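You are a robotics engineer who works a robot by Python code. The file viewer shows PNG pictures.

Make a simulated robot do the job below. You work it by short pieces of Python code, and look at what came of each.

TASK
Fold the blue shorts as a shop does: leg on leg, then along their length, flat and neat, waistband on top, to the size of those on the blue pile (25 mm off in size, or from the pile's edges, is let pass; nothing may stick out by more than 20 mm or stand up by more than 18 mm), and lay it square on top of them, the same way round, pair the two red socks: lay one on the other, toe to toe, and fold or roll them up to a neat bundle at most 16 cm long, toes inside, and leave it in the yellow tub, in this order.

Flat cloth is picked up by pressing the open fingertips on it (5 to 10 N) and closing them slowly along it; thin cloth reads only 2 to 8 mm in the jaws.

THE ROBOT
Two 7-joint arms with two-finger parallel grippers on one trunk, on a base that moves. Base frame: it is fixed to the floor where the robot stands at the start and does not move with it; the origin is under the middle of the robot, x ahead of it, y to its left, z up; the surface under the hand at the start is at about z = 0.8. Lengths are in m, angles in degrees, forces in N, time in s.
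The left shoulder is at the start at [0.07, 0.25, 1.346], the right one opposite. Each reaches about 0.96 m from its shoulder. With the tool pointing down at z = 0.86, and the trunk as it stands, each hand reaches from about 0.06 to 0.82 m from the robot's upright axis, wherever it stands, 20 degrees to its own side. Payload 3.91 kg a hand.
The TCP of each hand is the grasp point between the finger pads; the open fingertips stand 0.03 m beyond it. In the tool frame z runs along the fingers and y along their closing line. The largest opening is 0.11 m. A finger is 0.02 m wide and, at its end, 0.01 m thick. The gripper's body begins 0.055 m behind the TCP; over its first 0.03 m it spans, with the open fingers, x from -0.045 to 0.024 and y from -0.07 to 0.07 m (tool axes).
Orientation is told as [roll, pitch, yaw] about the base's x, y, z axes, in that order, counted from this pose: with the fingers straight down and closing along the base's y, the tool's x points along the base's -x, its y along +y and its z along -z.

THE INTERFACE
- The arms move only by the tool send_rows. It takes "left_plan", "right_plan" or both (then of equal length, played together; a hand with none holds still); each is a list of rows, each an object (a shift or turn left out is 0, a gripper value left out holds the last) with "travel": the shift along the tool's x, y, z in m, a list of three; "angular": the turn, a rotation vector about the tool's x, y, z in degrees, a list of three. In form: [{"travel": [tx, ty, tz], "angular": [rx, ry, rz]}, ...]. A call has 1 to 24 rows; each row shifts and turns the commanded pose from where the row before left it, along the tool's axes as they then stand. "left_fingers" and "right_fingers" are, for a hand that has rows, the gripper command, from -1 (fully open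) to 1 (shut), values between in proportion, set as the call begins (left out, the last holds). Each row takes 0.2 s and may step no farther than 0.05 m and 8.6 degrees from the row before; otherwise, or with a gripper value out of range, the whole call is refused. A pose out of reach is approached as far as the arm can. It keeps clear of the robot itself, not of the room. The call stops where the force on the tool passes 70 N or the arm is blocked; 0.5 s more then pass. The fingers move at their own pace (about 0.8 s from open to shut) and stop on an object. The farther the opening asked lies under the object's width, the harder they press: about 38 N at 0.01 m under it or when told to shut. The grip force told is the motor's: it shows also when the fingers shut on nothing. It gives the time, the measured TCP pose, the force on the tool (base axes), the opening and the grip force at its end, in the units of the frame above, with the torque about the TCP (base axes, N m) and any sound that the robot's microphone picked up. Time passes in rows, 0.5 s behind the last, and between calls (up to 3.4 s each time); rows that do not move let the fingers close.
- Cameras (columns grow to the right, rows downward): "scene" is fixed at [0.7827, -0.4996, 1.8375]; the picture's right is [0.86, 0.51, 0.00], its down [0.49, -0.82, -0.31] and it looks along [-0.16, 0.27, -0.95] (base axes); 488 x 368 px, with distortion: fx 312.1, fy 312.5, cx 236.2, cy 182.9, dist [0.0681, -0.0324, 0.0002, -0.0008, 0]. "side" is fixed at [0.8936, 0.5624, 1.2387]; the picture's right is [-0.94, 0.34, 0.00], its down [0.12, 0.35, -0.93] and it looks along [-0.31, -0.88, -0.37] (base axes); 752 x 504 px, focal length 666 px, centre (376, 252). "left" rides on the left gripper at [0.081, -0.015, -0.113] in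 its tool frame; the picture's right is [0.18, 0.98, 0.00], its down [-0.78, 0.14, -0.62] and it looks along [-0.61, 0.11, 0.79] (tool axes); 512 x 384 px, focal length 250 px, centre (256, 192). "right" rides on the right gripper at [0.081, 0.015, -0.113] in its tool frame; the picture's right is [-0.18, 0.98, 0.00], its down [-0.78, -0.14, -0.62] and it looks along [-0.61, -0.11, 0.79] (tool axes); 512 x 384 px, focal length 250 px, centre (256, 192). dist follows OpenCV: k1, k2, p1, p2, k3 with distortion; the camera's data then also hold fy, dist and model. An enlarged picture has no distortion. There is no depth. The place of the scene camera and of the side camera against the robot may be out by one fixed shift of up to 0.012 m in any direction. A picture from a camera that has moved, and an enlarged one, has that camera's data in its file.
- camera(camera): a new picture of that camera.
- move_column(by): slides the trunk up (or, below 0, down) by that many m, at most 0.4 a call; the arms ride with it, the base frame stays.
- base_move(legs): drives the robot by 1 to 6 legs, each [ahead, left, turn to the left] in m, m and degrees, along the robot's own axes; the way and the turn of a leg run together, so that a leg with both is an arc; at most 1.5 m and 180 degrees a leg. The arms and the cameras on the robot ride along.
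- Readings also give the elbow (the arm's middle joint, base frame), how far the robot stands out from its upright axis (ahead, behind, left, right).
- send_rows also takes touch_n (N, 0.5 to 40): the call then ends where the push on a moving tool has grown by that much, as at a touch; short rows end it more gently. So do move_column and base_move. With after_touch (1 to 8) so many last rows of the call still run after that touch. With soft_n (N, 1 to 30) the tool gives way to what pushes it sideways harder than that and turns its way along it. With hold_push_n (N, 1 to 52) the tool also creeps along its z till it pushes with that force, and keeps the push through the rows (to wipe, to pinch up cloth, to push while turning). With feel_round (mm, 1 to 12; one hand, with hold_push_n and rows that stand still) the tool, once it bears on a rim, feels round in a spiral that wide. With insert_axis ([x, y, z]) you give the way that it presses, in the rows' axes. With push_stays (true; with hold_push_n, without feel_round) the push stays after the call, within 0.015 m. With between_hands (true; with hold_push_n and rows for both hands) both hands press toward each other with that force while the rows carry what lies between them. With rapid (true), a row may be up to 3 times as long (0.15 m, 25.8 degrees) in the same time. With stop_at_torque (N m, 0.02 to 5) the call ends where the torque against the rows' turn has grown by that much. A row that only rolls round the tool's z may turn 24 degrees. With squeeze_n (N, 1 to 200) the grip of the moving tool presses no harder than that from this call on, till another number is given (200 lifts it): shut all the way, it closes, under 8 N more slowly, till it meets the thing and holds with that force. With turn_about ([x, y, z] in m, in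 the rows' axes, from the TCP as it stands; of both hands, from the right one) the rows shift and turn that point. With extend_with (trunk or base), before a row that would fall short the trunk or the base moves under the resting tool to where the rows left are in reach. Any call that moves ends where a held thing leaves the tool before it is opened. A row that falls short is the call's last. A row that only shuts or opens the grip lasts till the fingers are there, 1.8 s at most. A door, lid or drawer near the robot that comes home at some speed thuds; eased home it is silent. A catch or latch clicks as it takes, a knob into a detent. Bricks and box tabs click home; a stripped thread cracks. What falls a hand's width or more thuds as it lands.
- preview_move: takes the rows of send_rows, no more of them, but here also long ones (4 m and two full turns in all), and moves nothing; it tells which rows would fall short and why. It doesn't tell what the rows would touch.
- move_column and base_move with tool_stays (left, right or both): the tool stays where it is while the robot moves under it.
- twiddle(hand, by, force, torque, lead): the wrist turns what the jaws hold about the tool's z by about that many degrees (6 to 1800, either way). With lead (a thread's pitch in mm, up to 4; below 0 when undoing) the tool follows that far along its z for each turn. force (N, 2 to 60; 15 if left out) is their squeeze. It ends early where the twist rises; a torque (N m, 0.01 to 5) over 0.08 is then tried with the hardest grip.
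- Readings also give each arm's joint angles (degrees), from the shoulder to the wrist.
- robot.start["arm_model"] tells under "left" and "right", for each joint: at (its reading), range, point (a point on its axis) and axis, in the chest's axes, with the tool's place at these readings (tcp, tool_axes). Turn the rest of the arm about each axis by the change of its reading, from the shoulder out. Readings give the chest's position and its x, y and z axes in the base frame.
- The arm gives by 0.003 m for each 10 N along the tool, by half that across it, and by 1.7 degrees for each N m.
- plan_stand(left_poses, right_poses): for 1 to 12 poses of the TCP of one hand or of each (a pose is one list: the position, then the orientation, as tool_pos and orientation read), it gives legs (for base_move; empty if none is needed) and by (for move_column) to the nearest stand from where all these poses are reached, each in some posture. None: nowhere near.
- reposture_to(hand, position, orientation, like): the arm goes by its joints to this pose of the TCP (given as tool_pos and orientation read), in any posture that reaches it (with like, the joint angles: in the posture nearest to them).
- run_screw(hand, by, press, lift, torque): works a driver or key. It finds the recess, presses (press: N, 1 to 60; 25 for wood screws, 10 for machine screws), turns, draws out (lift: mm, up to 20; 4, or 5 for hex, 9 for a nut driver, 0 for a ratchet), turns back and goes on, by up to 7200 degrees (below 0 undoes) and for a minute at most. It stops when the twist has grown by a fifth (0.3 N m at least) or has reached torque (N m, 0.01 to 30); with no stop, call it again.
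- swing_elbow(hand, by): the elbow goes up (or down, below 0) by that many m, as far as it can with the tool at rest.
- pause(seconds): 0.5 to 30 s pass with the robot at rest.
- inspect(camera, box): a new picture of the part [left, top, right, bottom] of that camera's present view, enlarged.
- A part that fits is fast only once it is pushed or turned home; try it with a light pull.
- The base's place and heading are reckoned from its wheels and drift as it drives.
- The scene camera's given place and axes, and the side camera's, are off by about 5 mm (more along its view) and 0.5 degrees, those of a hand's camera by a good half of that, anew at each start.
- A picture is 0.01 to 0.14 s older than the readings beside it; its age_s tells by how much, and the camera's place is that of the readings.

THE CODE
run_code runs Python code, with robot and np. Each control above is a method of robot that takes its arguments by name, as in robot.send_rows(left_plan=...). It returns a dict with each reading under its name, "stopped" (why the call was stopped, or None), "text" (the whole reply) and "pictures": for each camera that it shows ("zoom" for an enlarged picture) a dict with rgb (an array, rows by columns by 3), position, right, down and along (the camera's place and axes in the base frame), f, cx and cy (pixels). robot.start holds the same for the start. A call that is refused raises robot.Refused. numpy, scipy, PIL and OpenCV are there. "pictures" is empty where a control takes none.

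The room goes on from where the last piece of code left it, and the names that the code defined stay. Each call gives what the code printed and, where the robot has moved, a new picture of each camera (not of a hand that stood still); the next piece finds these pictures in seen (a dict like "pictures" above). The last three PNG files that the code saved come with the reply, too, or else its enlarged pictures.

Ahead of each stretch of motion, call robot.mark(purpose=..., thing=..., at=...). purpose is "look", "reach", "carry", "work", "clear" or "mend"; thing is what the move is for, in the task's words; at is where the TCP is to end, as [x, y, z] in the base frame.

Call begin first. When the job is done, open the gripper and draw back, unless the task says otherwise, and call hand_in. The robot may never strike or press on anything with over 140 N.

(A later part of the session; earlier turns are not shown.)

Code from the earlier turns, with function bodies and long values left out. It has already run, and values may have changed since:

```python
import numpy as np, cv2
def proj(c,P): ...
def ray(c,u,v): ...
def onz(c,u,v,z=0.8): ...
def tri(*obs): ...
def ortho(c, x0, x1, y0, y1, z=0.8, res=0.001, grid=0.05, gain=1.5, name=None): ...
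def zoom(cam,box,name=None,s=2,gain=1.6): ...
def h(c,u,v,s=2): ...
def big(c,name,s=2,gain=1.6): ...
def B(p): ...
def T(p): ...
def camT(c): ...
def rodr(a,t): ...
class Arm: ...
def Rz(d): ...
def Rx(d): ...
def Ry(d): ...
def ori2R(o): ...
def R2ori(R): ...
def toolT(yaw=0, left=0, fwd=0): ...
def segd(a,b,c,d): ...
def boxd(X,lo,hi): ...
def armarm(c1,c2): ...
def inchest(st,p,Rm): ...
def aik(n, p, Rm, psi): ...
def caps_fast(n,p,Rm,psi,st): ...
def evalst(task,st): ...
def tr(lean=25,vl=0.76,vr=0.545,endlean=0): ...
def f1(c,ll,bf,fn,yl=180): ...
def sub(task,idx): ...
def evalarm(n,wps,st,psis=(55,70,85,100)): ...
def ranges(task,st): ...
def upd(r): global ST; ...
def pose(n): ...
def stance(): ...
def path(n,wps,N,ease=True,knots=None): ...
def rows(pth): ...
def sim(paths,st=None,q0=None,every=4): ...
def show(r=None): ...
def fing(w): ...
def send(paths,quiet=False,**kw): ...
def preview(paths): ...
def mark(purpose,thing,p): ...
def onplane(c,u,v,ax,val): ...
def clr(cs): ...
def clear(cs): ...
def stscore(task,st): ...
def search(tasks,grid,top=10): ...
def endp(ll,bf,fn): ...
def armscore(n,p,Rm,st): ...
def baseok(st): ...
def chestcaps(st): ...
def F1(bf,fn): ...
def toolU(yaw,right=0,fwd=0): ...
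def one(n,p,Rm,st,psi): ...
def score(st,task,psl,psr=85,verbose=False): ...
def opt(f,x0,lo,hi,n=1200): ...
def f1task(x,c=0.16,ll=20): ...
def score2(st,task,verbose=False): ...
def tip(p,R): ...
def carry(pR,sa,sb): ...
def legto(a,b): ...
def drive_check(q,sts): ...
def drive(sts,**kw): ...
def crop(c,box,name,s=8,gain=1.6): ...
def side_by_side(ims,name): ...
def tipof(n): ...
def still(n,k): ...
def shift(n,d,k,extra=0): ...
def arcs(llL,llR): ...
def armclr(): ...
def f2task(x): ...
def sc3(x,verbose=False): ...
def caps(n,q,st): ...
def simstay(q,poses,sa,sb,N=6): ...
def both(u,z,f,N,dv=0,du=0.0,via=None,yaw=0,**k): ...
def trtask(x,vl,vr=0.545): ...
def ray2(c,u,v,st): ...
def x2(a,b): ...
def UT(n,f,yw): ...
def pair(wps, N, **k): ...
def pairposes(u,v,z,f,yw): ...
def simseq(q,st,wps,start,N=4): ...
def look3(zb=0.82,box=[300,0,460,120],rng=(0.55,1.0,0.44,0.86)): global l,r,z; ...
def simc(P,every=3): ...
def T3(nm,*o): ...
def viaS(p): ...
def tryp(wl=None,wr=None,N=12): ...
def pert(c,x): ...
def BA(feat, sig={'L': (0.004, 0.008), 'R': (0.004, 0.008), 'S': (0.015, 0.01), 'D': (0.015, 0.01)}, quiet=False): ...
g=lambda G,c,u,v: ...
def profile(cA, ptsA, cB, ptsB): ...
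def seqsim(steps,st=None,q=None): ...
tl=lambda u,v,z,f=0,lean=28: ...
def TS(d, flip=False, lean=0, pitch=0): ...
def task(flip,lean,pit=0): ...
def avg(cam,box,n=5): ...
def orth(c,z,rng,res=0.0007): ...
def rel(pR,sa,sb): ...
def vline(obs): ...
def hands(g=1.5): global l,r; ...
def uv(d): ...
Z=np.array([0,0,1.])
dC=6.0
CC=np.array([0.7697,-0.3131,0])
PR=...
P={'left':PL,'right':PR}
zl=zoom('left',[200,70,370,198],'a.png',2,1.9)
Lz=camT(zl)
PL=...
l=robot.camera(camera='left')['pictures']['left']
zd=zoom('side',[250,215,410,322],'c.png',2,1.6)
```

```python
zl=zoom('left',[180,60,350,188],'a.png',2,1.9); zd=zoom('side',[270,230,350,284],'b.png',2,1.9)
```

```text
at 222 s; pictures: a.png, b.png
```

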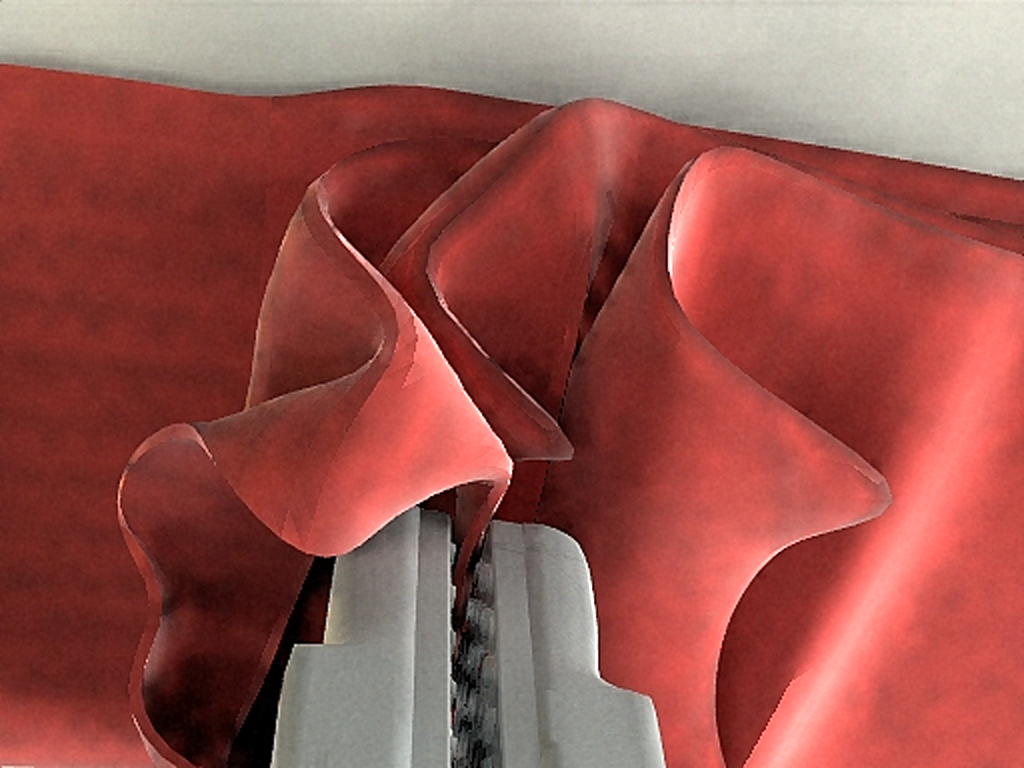

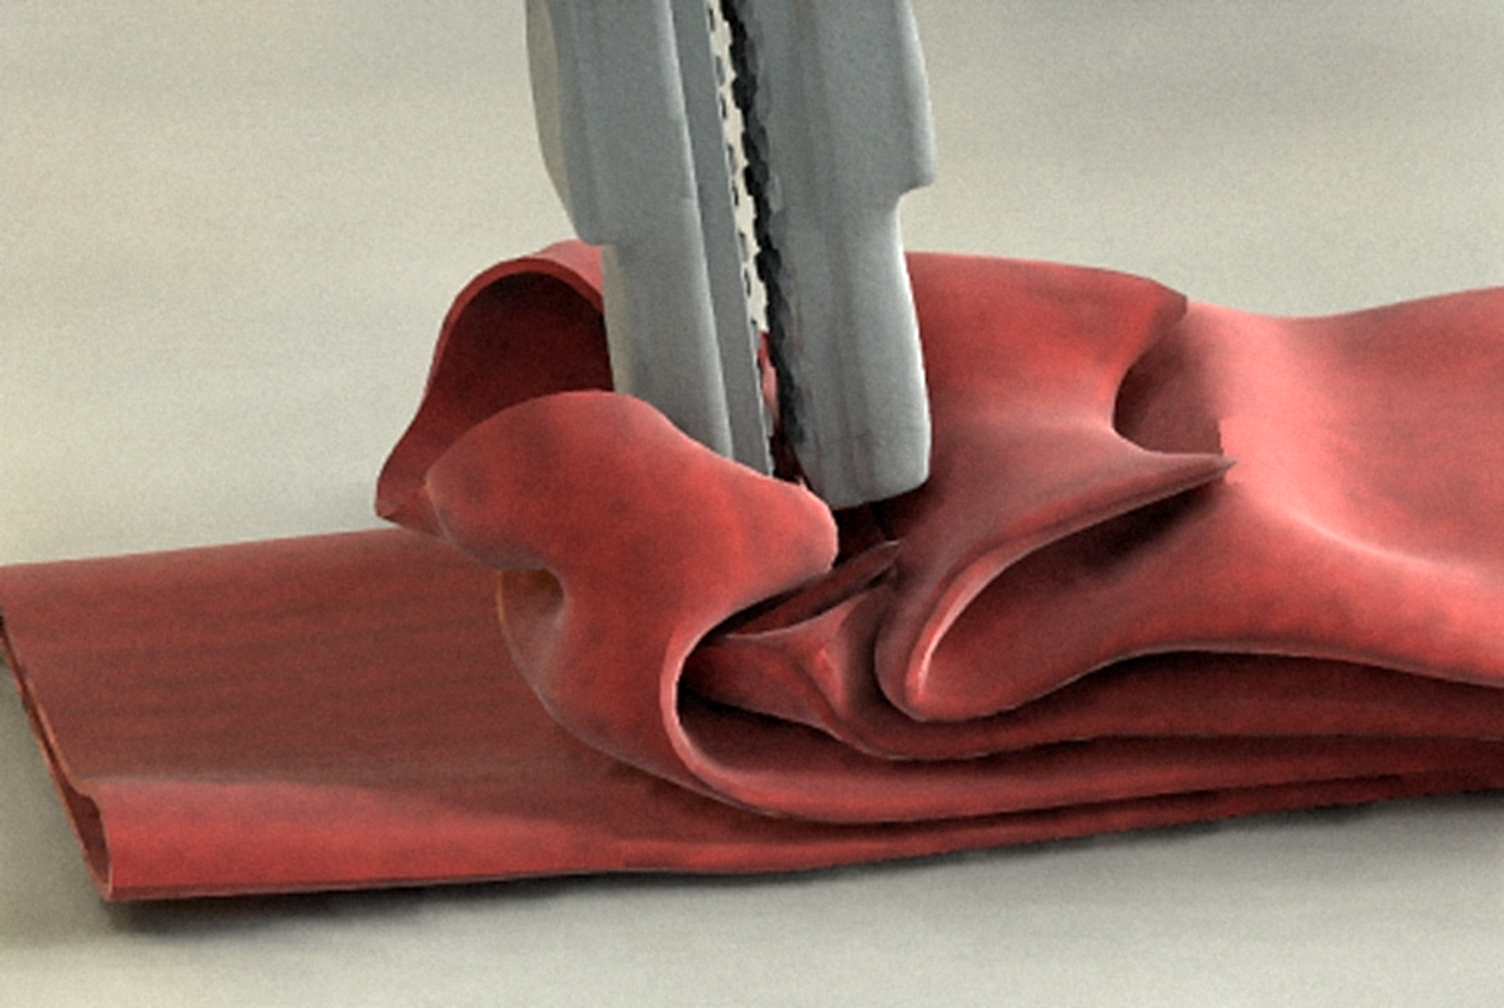

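```python
mark('work','red socks',[0.72,-0.318,0.838])
send({'left':shift('left',[0.002,0,-0.004],2,4)},hold_push_n=6)
print(tipof('left'))
mark('mend','red socks',[0.767,-0.314,0.845])
PL=path('left',[tip([0.724,-0.318,0.824],TS(dC,True,0,5)),tip([0.748,-0.316,0.826],TS(dC,True,0,5)),tip([0.763,-0.3145,0.816],TS(dC,True,0,6))],8)
send({'left':PL})
l=robot.camera(camera='left')['pictures']['left']; big(l,'a.png',2,1.6); zd=zoom('side',[250,215,410,322],'c.png',2,1.6)
```

```text
t 223.7 stance [  0.263   0.087 -66.1     1.362]
left [ 0.722  -0.3183  0.8381] ori [ 5.1 -0.2 96. ] F [-0.4, 0.7, 4.1] w 0.0026 g 2.7 elbow [ 0.858 -0.059  1.27 ] [75.3, 38.5, -120.4, 84.8, -95.0, 47.3, 31.8]
right [ 0.4291 -0.3301  0.9911] ori [   0.1   -0.1 -134.6] F [0.0, 0.1, 0.2] w 0.0222 g 0.0 elbow [ 0.08  -0.45   1.224] [68.8, 22.5, -94.5, 109.2, -113.1, 84.9, -22.8]
[ 0.7193 -0.3184  0.8082]
t 225.7 stance [  0.264   0.087 -66.1     1.362]
left [ 0.7666 -0.3135  0.8434] ori [ 6.2  0.2 96. ] F [-0.7, -0.2, 0.0] w 0.0026 g 1.9 elbow [ 0.871 -0.036  1.273] [75.0, 42.3, -118.6, 82.2, -90.8, 47.5, 23.0]
right [ 0.4295 -0.33    0.9911] ori [   0.1   -0.1 -134.6] F [-0.1, 0.2, 0.1] w 0.0222 g 0.1 elbow [ 0.08  -0.45   1.224] [68.8, 22.5, -94.5, 109.3, -113.1, 84.9, -22.8]
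at 226 s; pictures: scene, left, side, a.png, c.png
```

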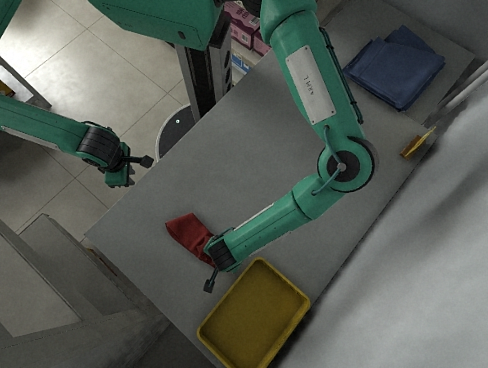

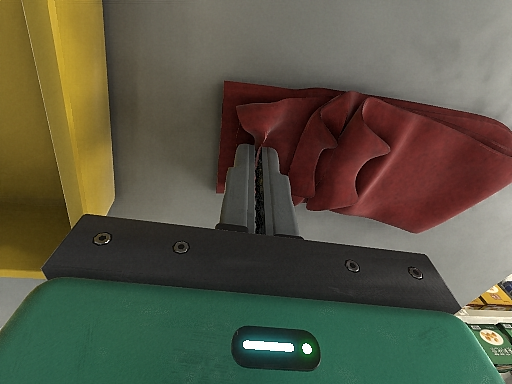

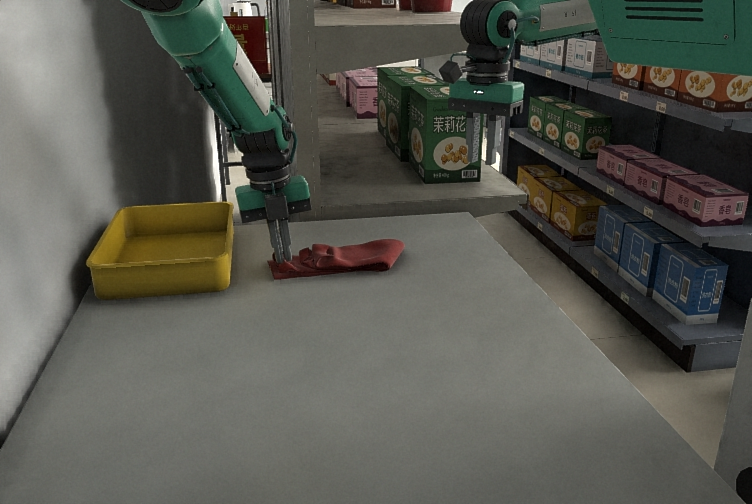

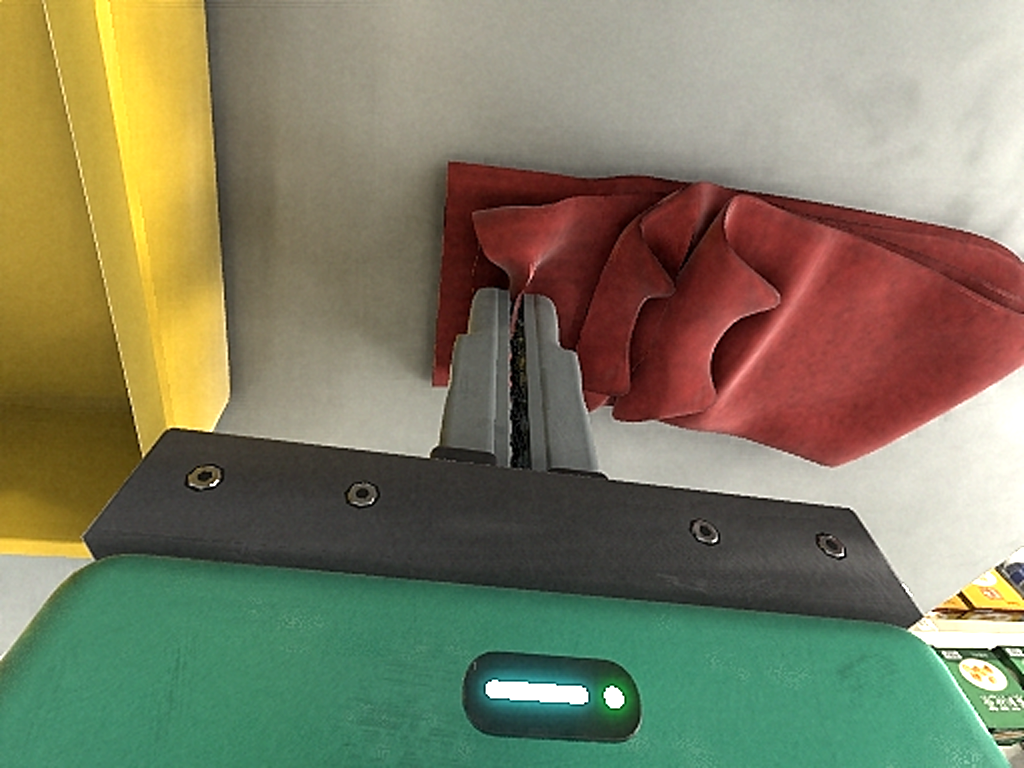

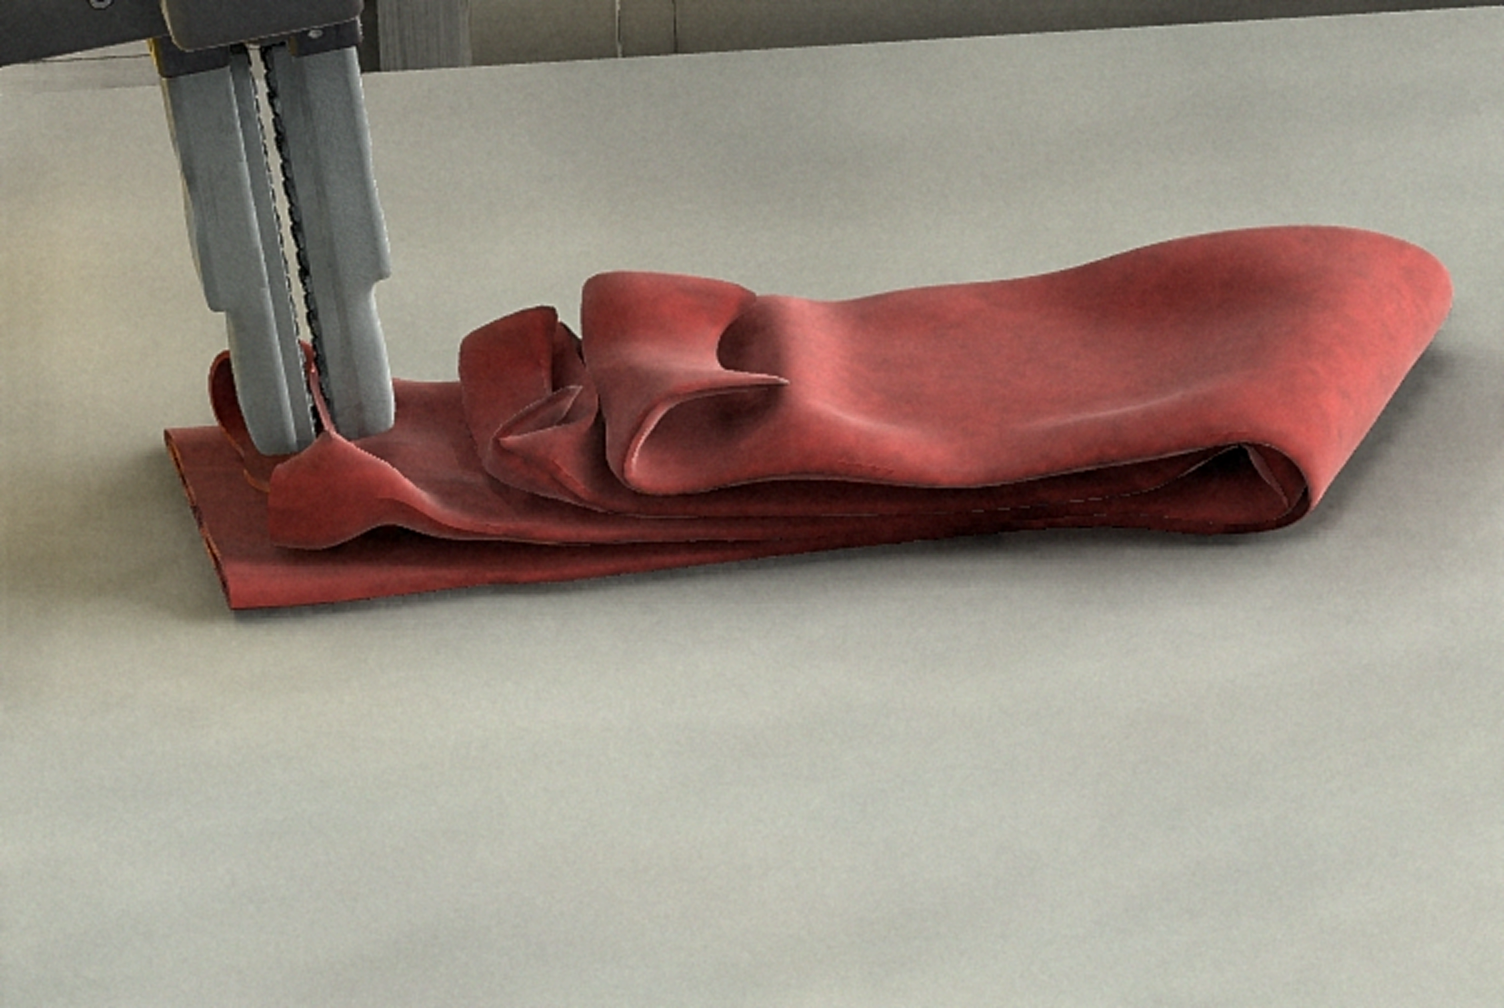

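```python
Lq=camT(l)
ce=np.mean([onz(Lq,p[0]/2,p[1]/2,0.803) for p in [(449,161),(432,386)]],0); print('cuff edge',np.round(ce,4))
cc=ce*[1,1,0]-0.0155*uv(dC); print(cc)
mark('reach','red socks',list(cc+0.832*Z))
send({'left':path('left',[tip(cc+0.8165*Z,TS(dC,True,0,7))],4,ease=False)},left_fingers=fing(0.04))
send({'left':shift('left',[0.001,0,-0.010],3,4)},hold_push_n=8)
print(tipof('left'))
l=robot.camera(camera='left')['pictures']['left']; big(l,'a.png',2,1.6); zd=zoom('side',[215,195,375,302],'c.png',2,1.6)
```

```text
cuff edge [ 0.7855 -0.3113  0.803 ]
[ 0.7701 -0.3129  0.    ]
t 227.0 stance [  0.263   0.087 -66.1     1.362]
left [ 0.7734 -0.313   0.8465] ori [ 6.7 -0.3 96. ] F [-0.7, 0.3, -0.1] w 0.0396 g 0.1 elbow [ 0.872 -0.033  1.274] [75.0, 42.8, -118.1, 81.5, -89.3, 48.3, 21.0]
right [ 0.4296 -0.3302  0.991 ] ori [   0.1   -0.1 -134.6] F [-0.1, -0.1, 0.3] w 0.0222 g 0.1 elbow [ 0.08  -0.45   1.224] [68.8, 22.5, -94.5, 109.3, -113.1, 84.9, -22.8]
t 228.6 stance [  0.263   0.088 -66.1     1.361]
left [ 0.7729 -0.3131  0.8298] ori [ 6.5 -0.2 96.2] F [-0.3, 2.7, 9.2] w 0.0394 g 0.0 elbow [ 0.867 -0.038  1.262] [73.1, 41.6, -117.8, 79.1, -89.3, 47.2, 20.3]
right [ 0.4291 -0.3297  0.9911] ori [   0.1   -0.1 -134.6] F [-0.1, 0.1, 0.1] w 0.0222 g 0.0 elbow [ 0.08  -0.45   1.224] [68.8, 22.5, -94.5, 109.1, -113.1, 84.9, -22.8]
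[ 0.7695 -0.3134  0.8   ]
at 229 s; pictures: scene, left, side, a.png, c.png
```

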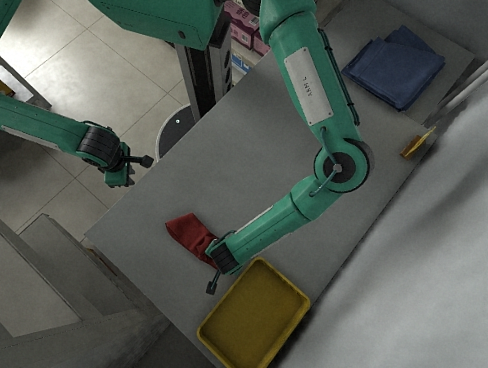

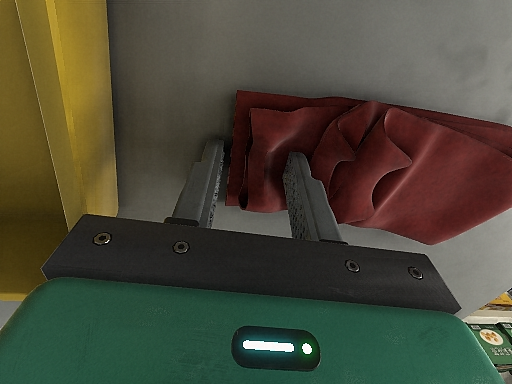

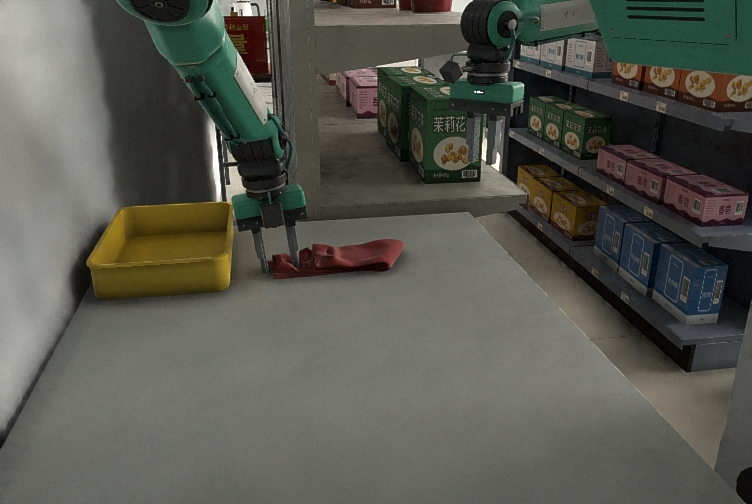

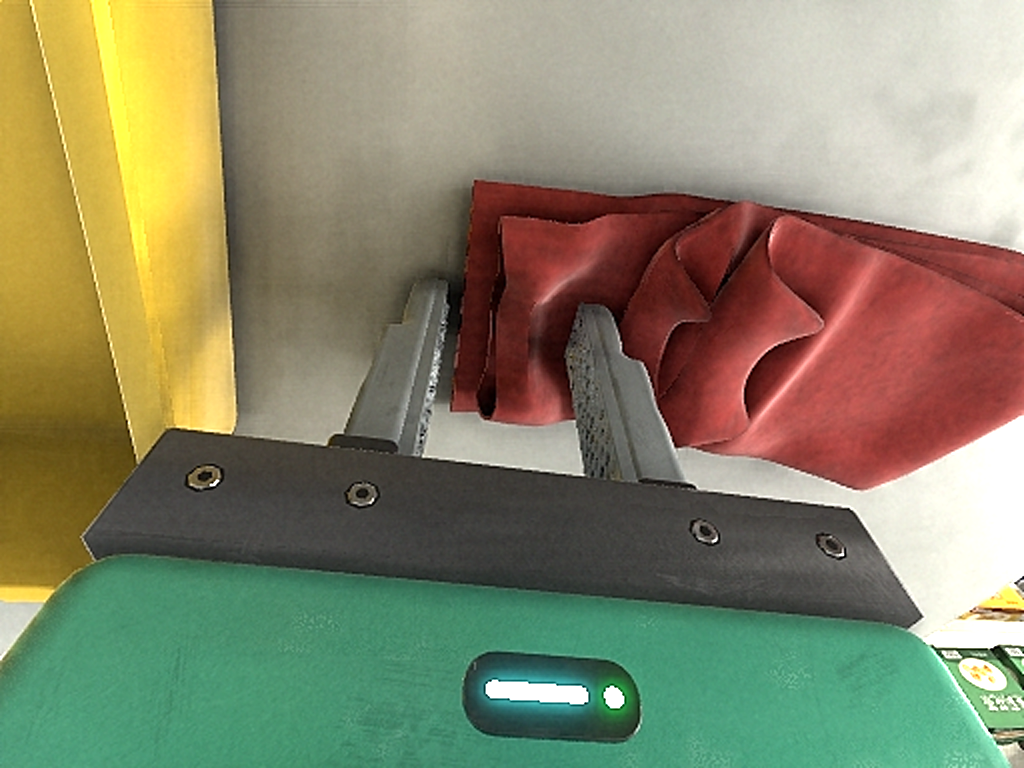

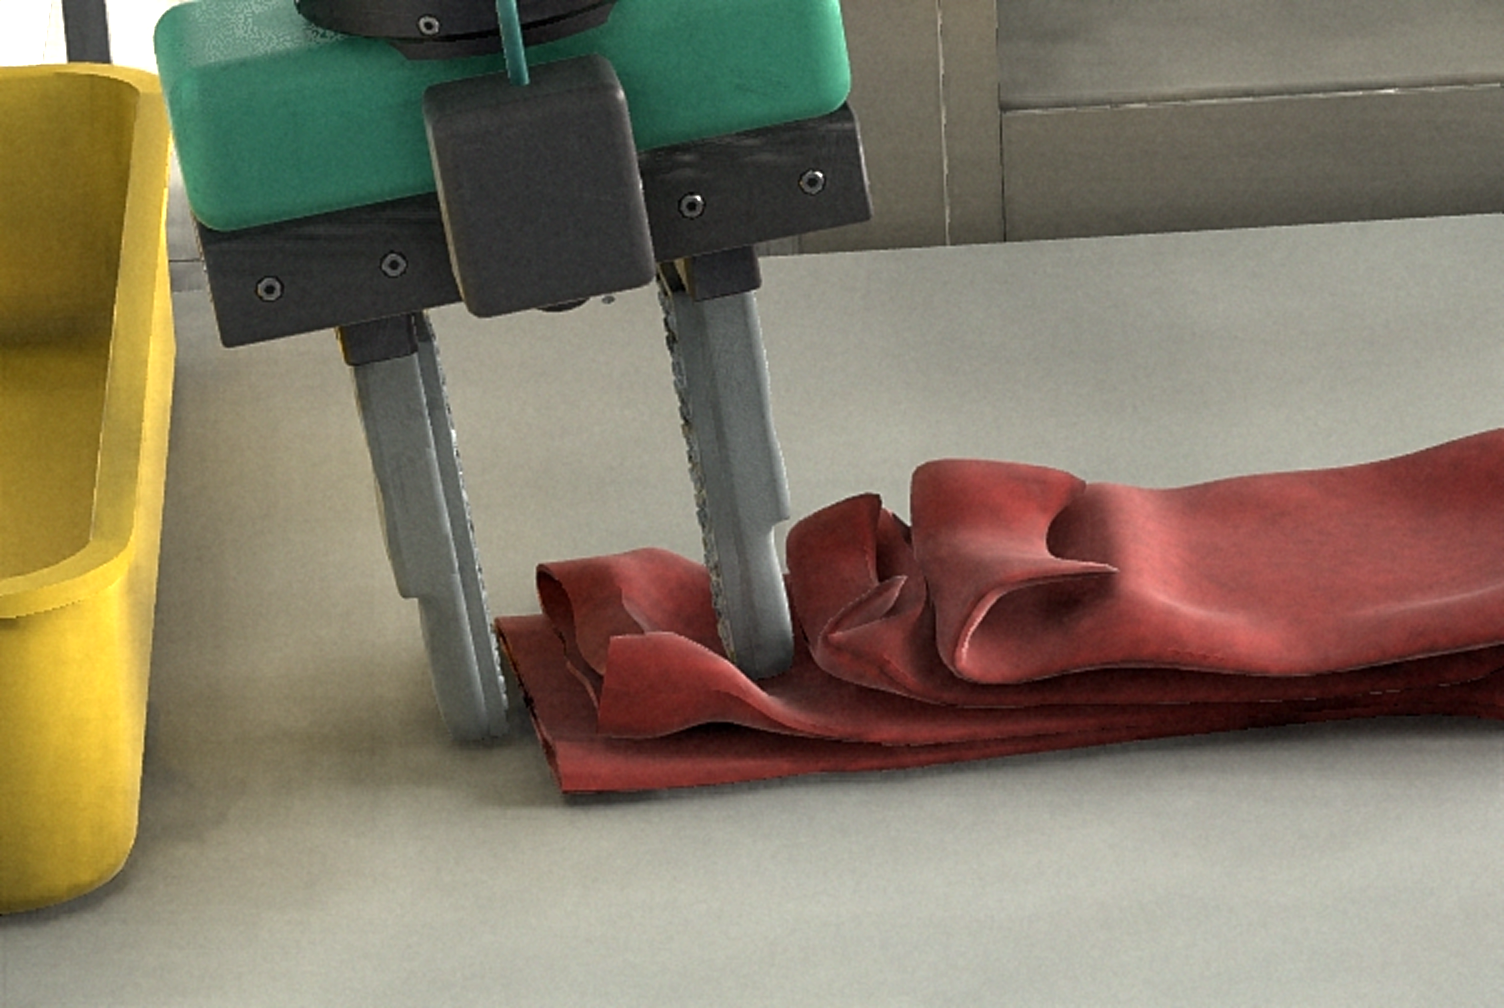

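```python
t0=tipof('left')
PL=path('left',[tip(t0-0.015*uv(dC),TS(dC,True,0,10))],11,ease=False); PL+=[PL[-1]]*3
send({'left':PL},hold_push_n=7,left_fingers=1,squeeze_n=7.5)
print(tipof('left'))
l=robot.camera(camera='left')['pictures']['left']; big(l,'a.png',2,1.6); zd=zoom('side',[250,215,410,322],'c.png',2,1.6)
Lq=camT(l)
for p in [(1015,320),(860,490)]: print(np.round(onz(Lq,p[0]/2,p[1]/2,0.815),3))
zs=zoom('scene',[150,195,240,285],'b.png',2,1.7)
```

```text
t 231.6 stance [  0.263   0.087 -66.1     1.362]
left [ 0.7597 -0.3149  0.8295] ori [10.6  0.4 96. ] F [0.9, 0.0, 6.6] w 0.0073 g 7.3 elbow [ 0.868 -0.033  1.256] [71.6, 42.1, -115.7, 79.2, -85.9, 46.2, 16.9]
right [ 0.4294 -0.3297  0.9912] ori [   0.1   -0.1 -134.6] F [0.0, -0.2, 0.1] w 0.0222 g 0.1 elbow [ 0.08  -0.45   1.224] [68.8, 22.5, -94.5, 109.2, -113.1, 84.9, -22.8]
[ 0.7542 -0.3157  0.8   ]
[ 0.568 -0.354  0.815]
[ 0.558 -0.257  0.815]
at 232 s; pictures: scene, left, side, a.png, c.png, b.png
```

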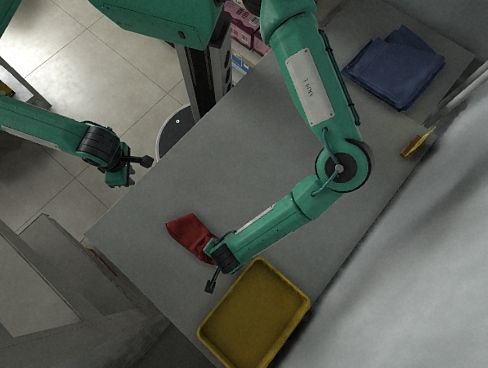

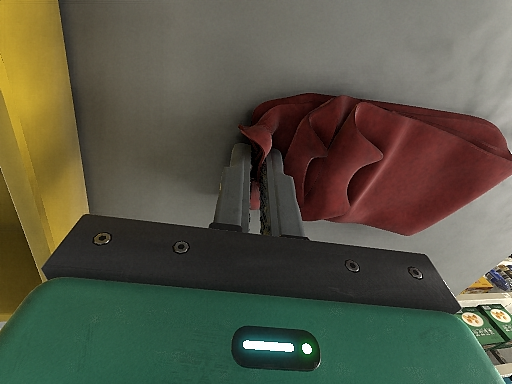

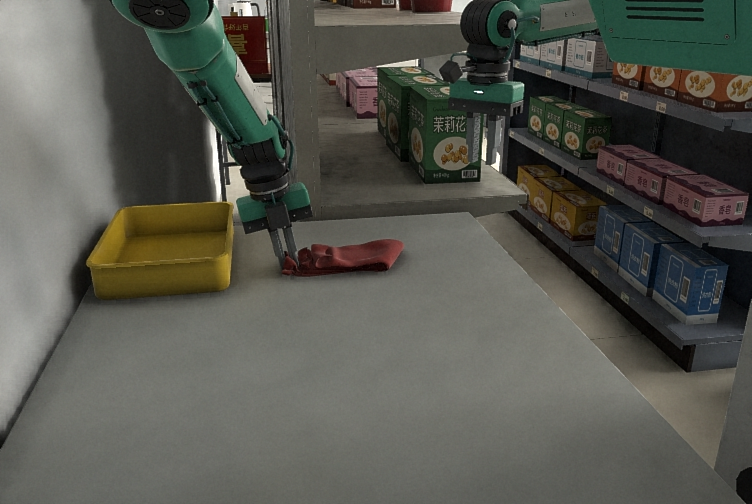

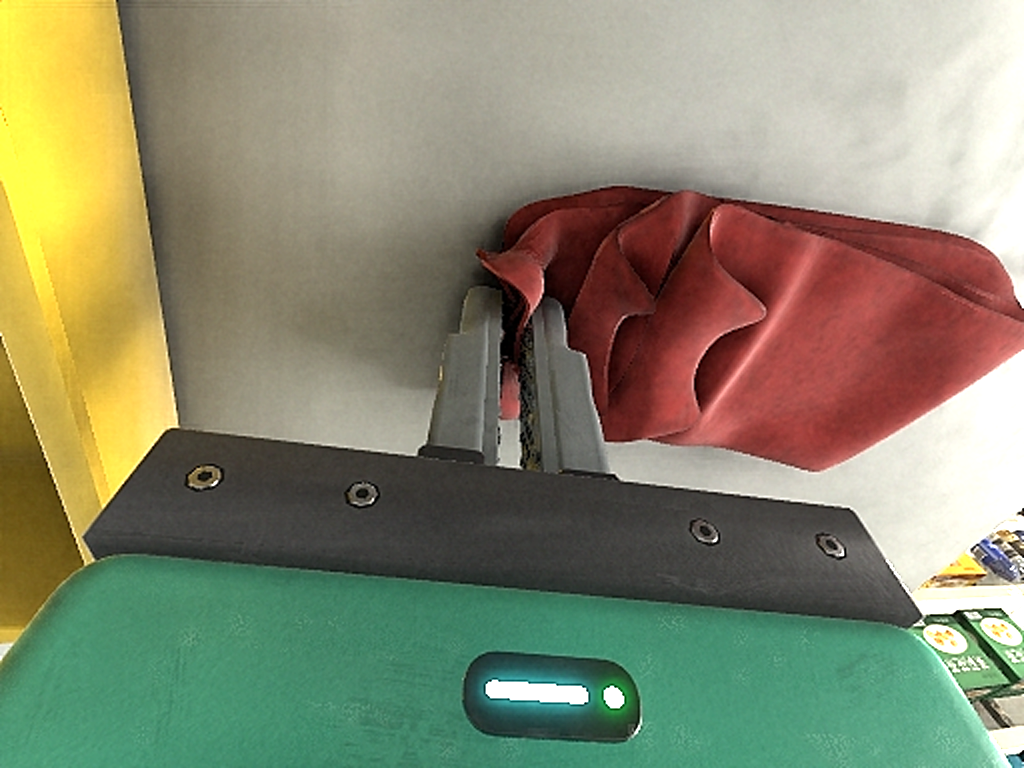

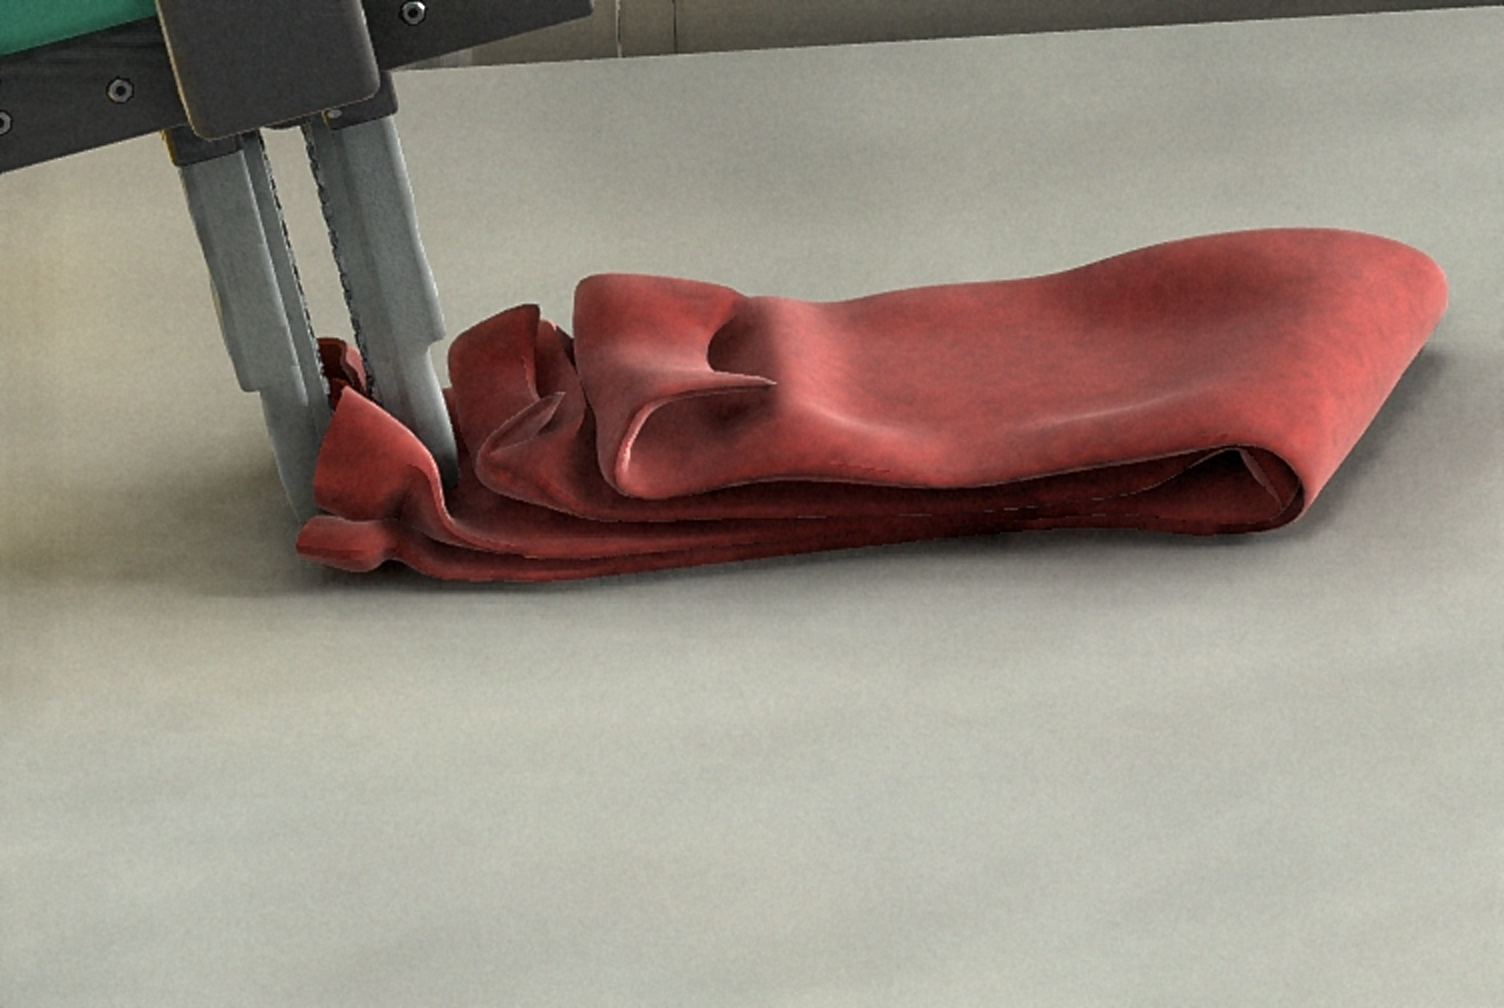

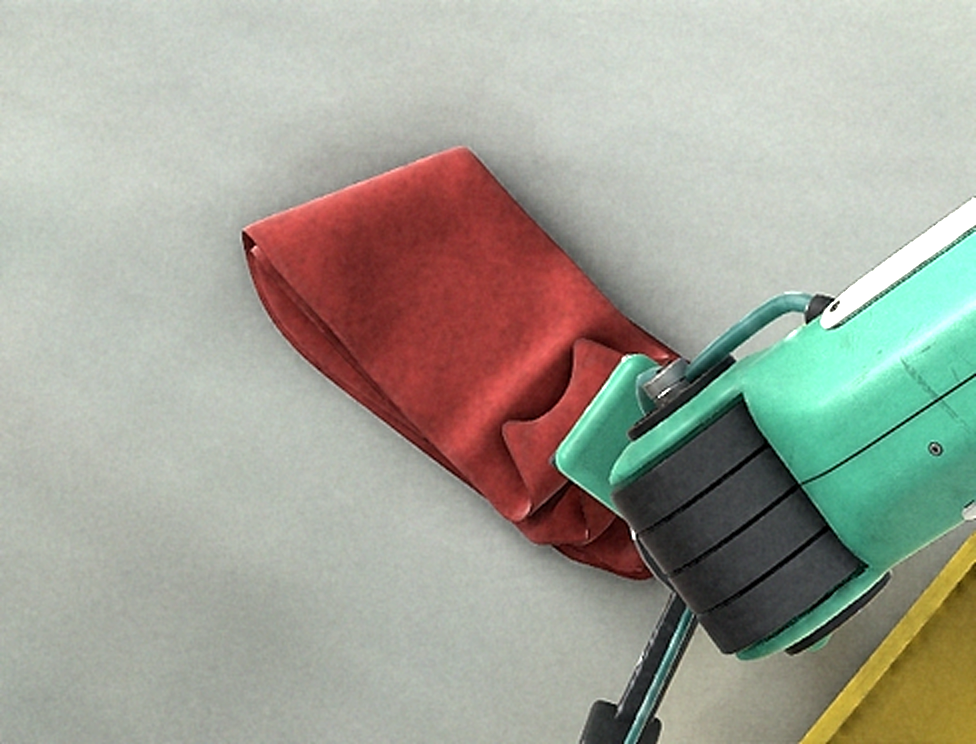

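```python
Ss=camT(zs)
for p in [(243,233),(465,146),(300,355),(420,445),(560,255),(640,325)]: print(p,np.round(onz(Ss,p[0]/2,p[1]/2,0.813),3))
ortho(Ss,0.50,0.80,-0.42,-0.22,0.813,0.0004,0.02,1.7,'a.png');
```

```text
(243, 233) [ 0.55  -0.36   0.813]
(465, 146) [ 0.593 -0.276  0.813]
(300, 355) [ 0.601 -0.379  0.813]
(420, 445) [ 0.66  -0.374  0.813]
(560, 255) [ 0.652 -0.284  0.813]
(640, 325) [ 0.694 -0.284  0.813]
at 232 s; pictures: a.png
```

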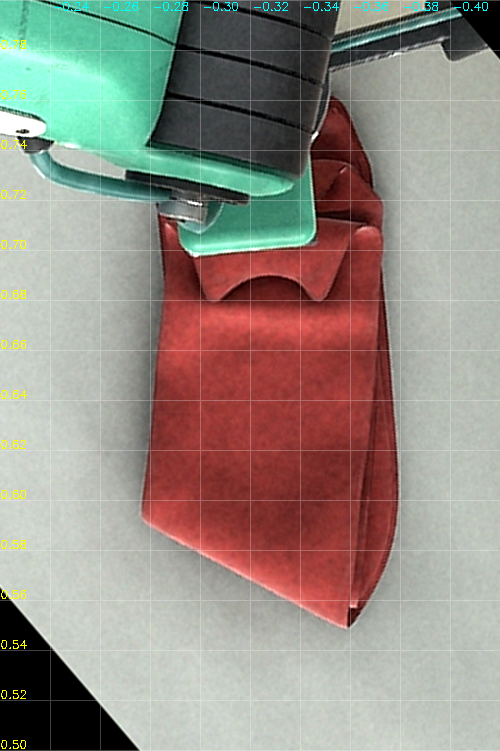

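```python
wp=[(0.738,-0.3165,0.832,7),(0.70,-0.318,0.868,2),(0.66,-0.319,0.876,-2),(0.622,-0.319,0.860,-3),(0.594,-0.319,0.840,-2)]
mark('work','red socks',[0.594,-0.319,0.87])
PL=path('left',[tip([u,v,zz],TS(3 if u<0.7 else dC,True,0,pt)) for u,v,zz,pt in wp],17)
simc({'left':PL},6)
send({'left':PL},left_fingers=1,squeeze_n=16)
print(tipof('left'))
l=robot.camera(camera='left')['pictures']['left']; big(l,'a.png',2,1.6); zd=zoom('side',[290,205,450,312],'c.png',2,1.6)
```

```text
0 | l e0.000 el[ 0.87 -0.04  1.25] 0.127 wall q[  71   42 -116   78  -85   46   16] | r e0.000 el[ 0.08 -0.45  1.23] 0.123 Rshelf q[  69   22  -94  109 -113   85  -23] aa 0.236
 6 | l e0.000 el[ 0.87 -0.05  1.3 ] 0.124 wall q[  80   41 -120   91  -96   52   35] | r e0.000 el[ 0.08 -0.45  1.23] 0.123 Rshelf q[  69   22  -94  109 -113   85  -23] aa 0.164
12 | l e0.000 el[ 0.84 -0.1   1.3 ] 0.152 wall q[  82   33 -122   98 -106   58   51] | r e0.000 el[ 0.08 -0.45  1.23] 0.123 Rshelf q[  69   22  -94  109 -113   85  -23] aa 0.067
17 | l e0.000 el[ 0.82 -0.13  1.28] 0.156 Rshelf q[  78   27 -122   96 -109   57   57] | r e0.000 el[ 0.08 -0.45  1.23] 0.123 Rshelf q[  69   22  -94  109 -113   85  -23] aa 0.033
t 235.5 stance [  0.263   0.086 -66.1     1.361]
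left [ 0.5931 -0.3192  0.8669] ori [-2.2 -0.4 93. ] F [0.1, -0.4, 0.4] w 0.0042 g 16.0 elbow [ 0.816 -0.122  1.272] [77.3, 27.8, -120.7, 96.5, -109.7, 57.8, 57.3]
right [ 0.4291 -0.3301  0.9911] ori [   0.1   -0.1 -134.6] F [-0.1, 0.1, 0.2] w 0.0222 g 0.0 elbow [ 0.08  -0.45   1.224] [68.8, 22.5, -94.5, 109.3, -113.1, 84.9, -22.7]
[ 0.5942 -0.3189  0.8369]
at 236 s; pictures: scene, left, side, a.png, c.png
```

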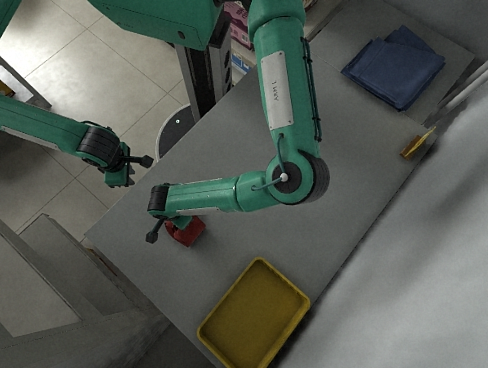

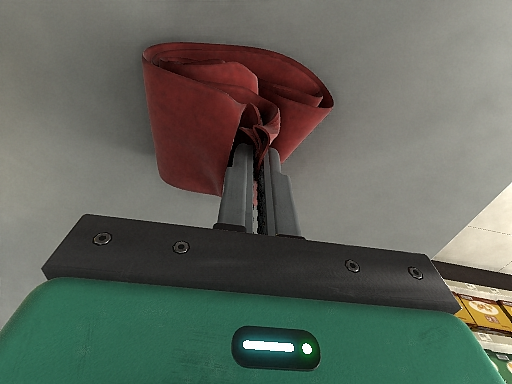

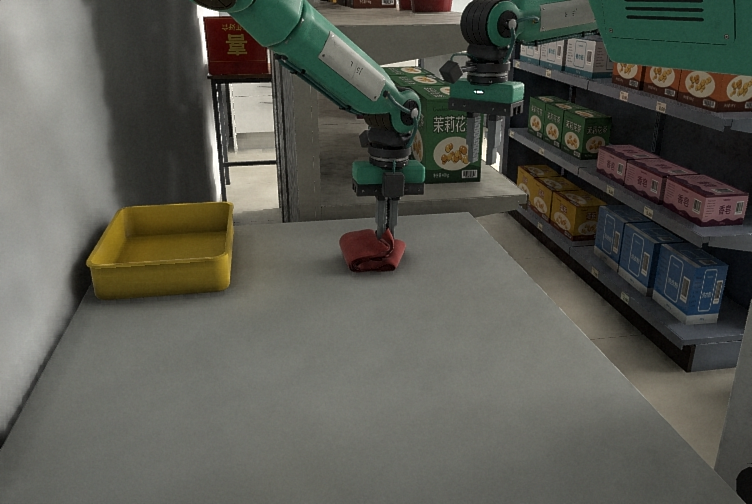

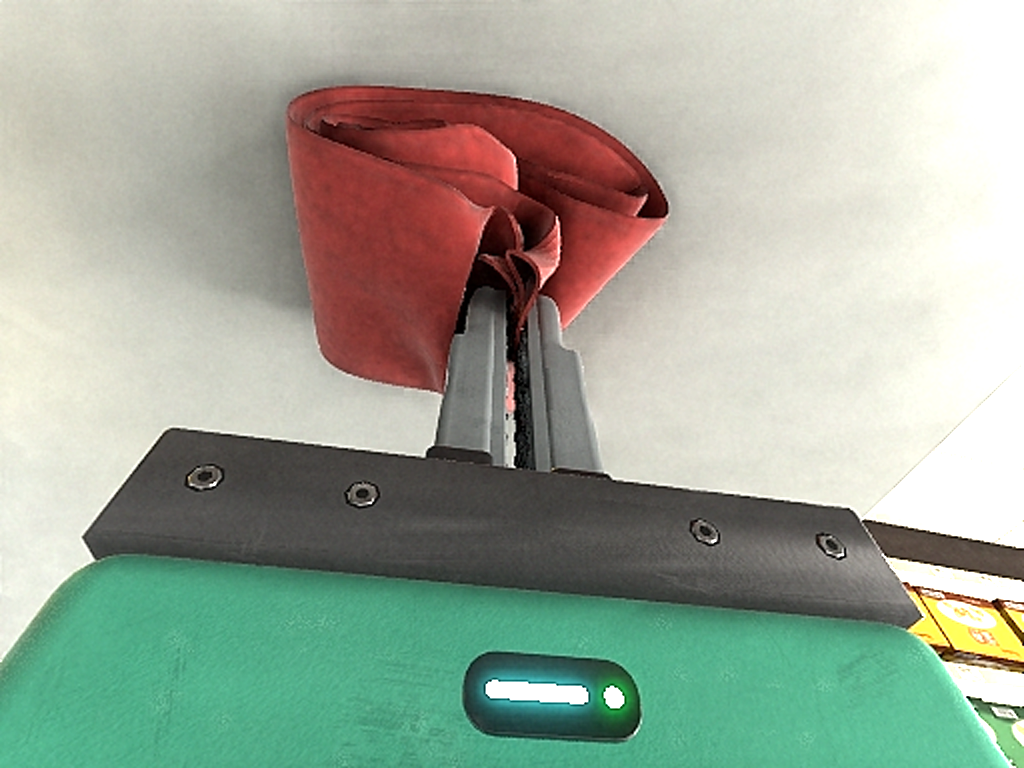

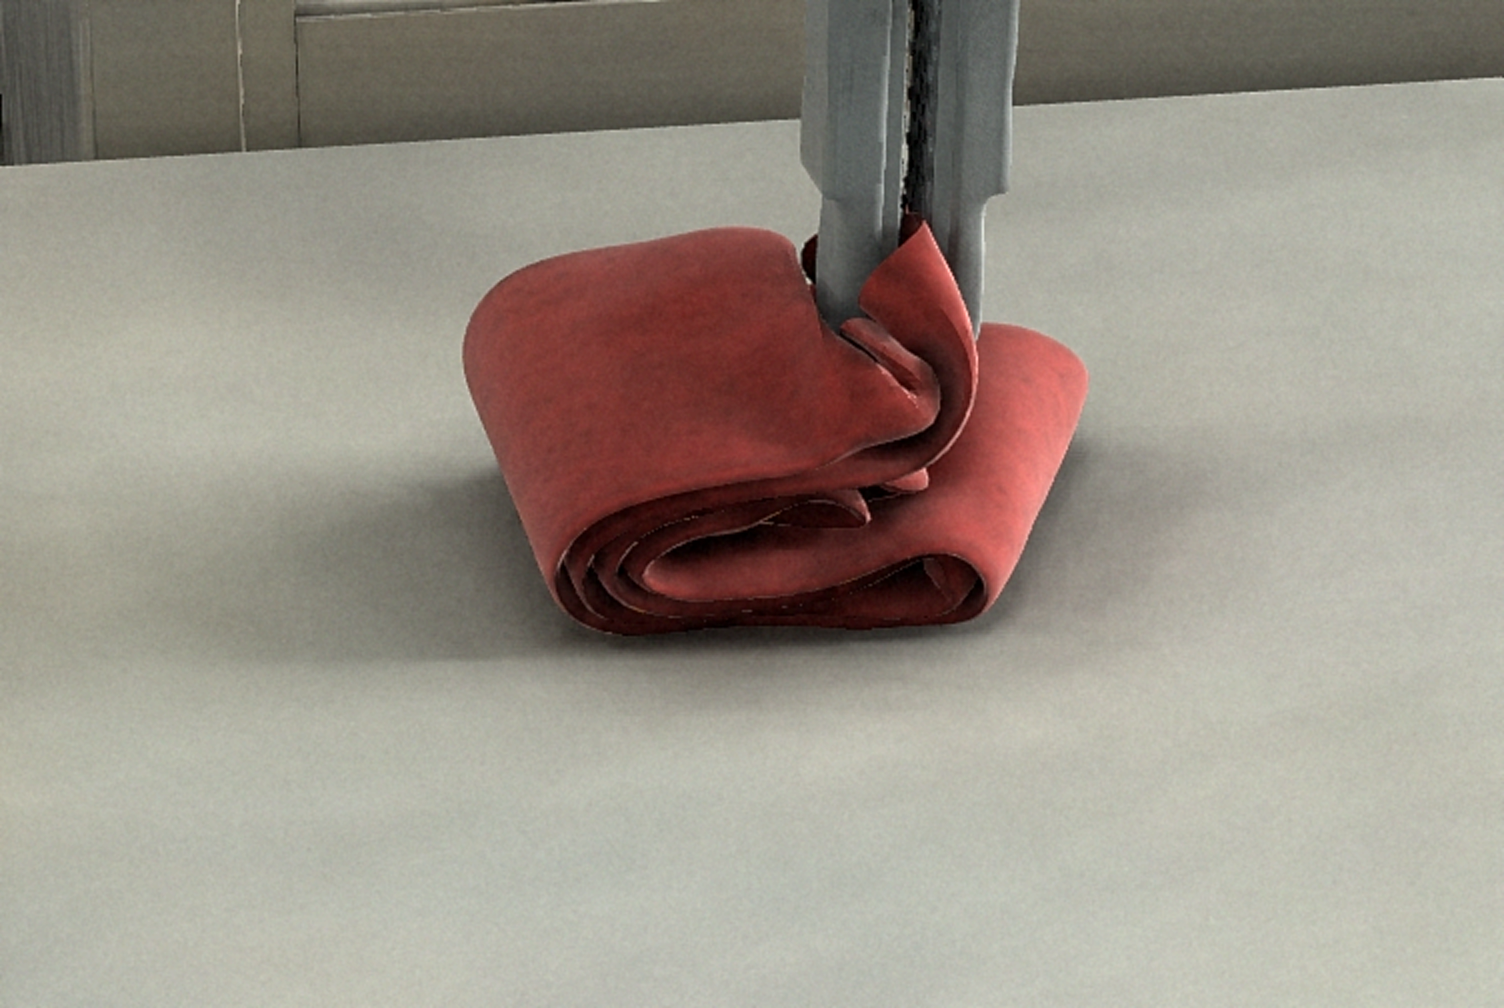

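```python
mark('work','red socks',[0.56,-0.32,0.858])
PL=path('left',[tip([0.583,-0.319,0.836],TS(3,True,0,2)),tip([0.565,-0.320,0.833],TS(3,True,0,6)),tip([0.553,-0.321,0.827],TS(3,True,0,8))],10,ease=False)
PR=path('right',[tip([0.34,-0.37,0.98],TS(-55))],10)
P={'left':PL,'right':PR}; simc(P,3)
send(P,left_fingers=fing(0.018),squeeze_n=200)
print(tipof('left'))
l=robot.camera(camera='left')['pictures']['left']; big(l,'a.png',2,1.6); zd=zoom('side',[290,205,450,312],'c.png',2,1.6)
```

```text
0 | l e0.000 el[ 0.82 -0.12  1.27] 0.155 Rshelf q[  77   27 -121   96 -109   58   57] | r e0.000 el[ 0.08 -0.45  1.22] 0.122 Rshelf q[  69   23  -95  109 -113   85  -23] aa 0.032
 3 | l e0.000 el[ 0.82 -0.12  1.27] 0.156 Rshelf q[  76   28 -120   96 -108   56   55] | r e0.000 el[ 0.06 -0.45  1.23] 0.125 Rshelf q[  69   26  -94  111 -113   85  -22] aa 0.052
 6 | l e0.000 el[ 0.82 -0.12  1.26] 0.156 Rshelf q[  75   29 -119   96 -106   54   54] | r e0.000 el[ 0.02 -0.45  1.24] 0.131 Rshelf q[  69   32  -93  114 -112   84  -21] aa 0.081
 9 | l e0.000 el[ 0.82 -0.12  1.25] 0.155 Rshelf q[  74   28 -118   95 -105   52   52] | r e0.000 el[-0.02 -0.45  1.24] 0.141 Rshelf q[  69   37  -93  117 -112   84  -20] aa 0.108
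10 | l e0.000 el[ 0.82 -0.12  1.25] 0.155 Rshelf q[  73   28 -118   95 -105   51   52] | r e0.000 el[-0.02 -0.45  1.25] 0.141 Rshelf q[  69   37  -93  117 -112   84  -20] aa 0.111
t 239.3 stance [  0.262   0.086 -66.1     1.362]
left [ 0.5572 -0.3194  0.856 ] ori [ 7.9  0.2 93.1] F [-0.4, 0.1, 0.0] w 0.0183 g 0.0 elbow [ 0.816 -0.115  1.254] [73.9, 28.2, -118.2, 95.5, -105.7, 50.4, 53.2]
right [ 0.3401 -0.3689  1.01  ] ori [   0.    -0.3 -145.1] F [0.0, -0.1, 0.1] w 0.0222 g 0.1 elbow [-0.019 -0.449  1.244] [69.1, 37.0, -92.5, 117.7, -112.1, 84.9, -18.7]
[ 0.5531 -0.3197  0.8263]
at 239 s; pictures: scene, right, left, side, a.png, c.png
```

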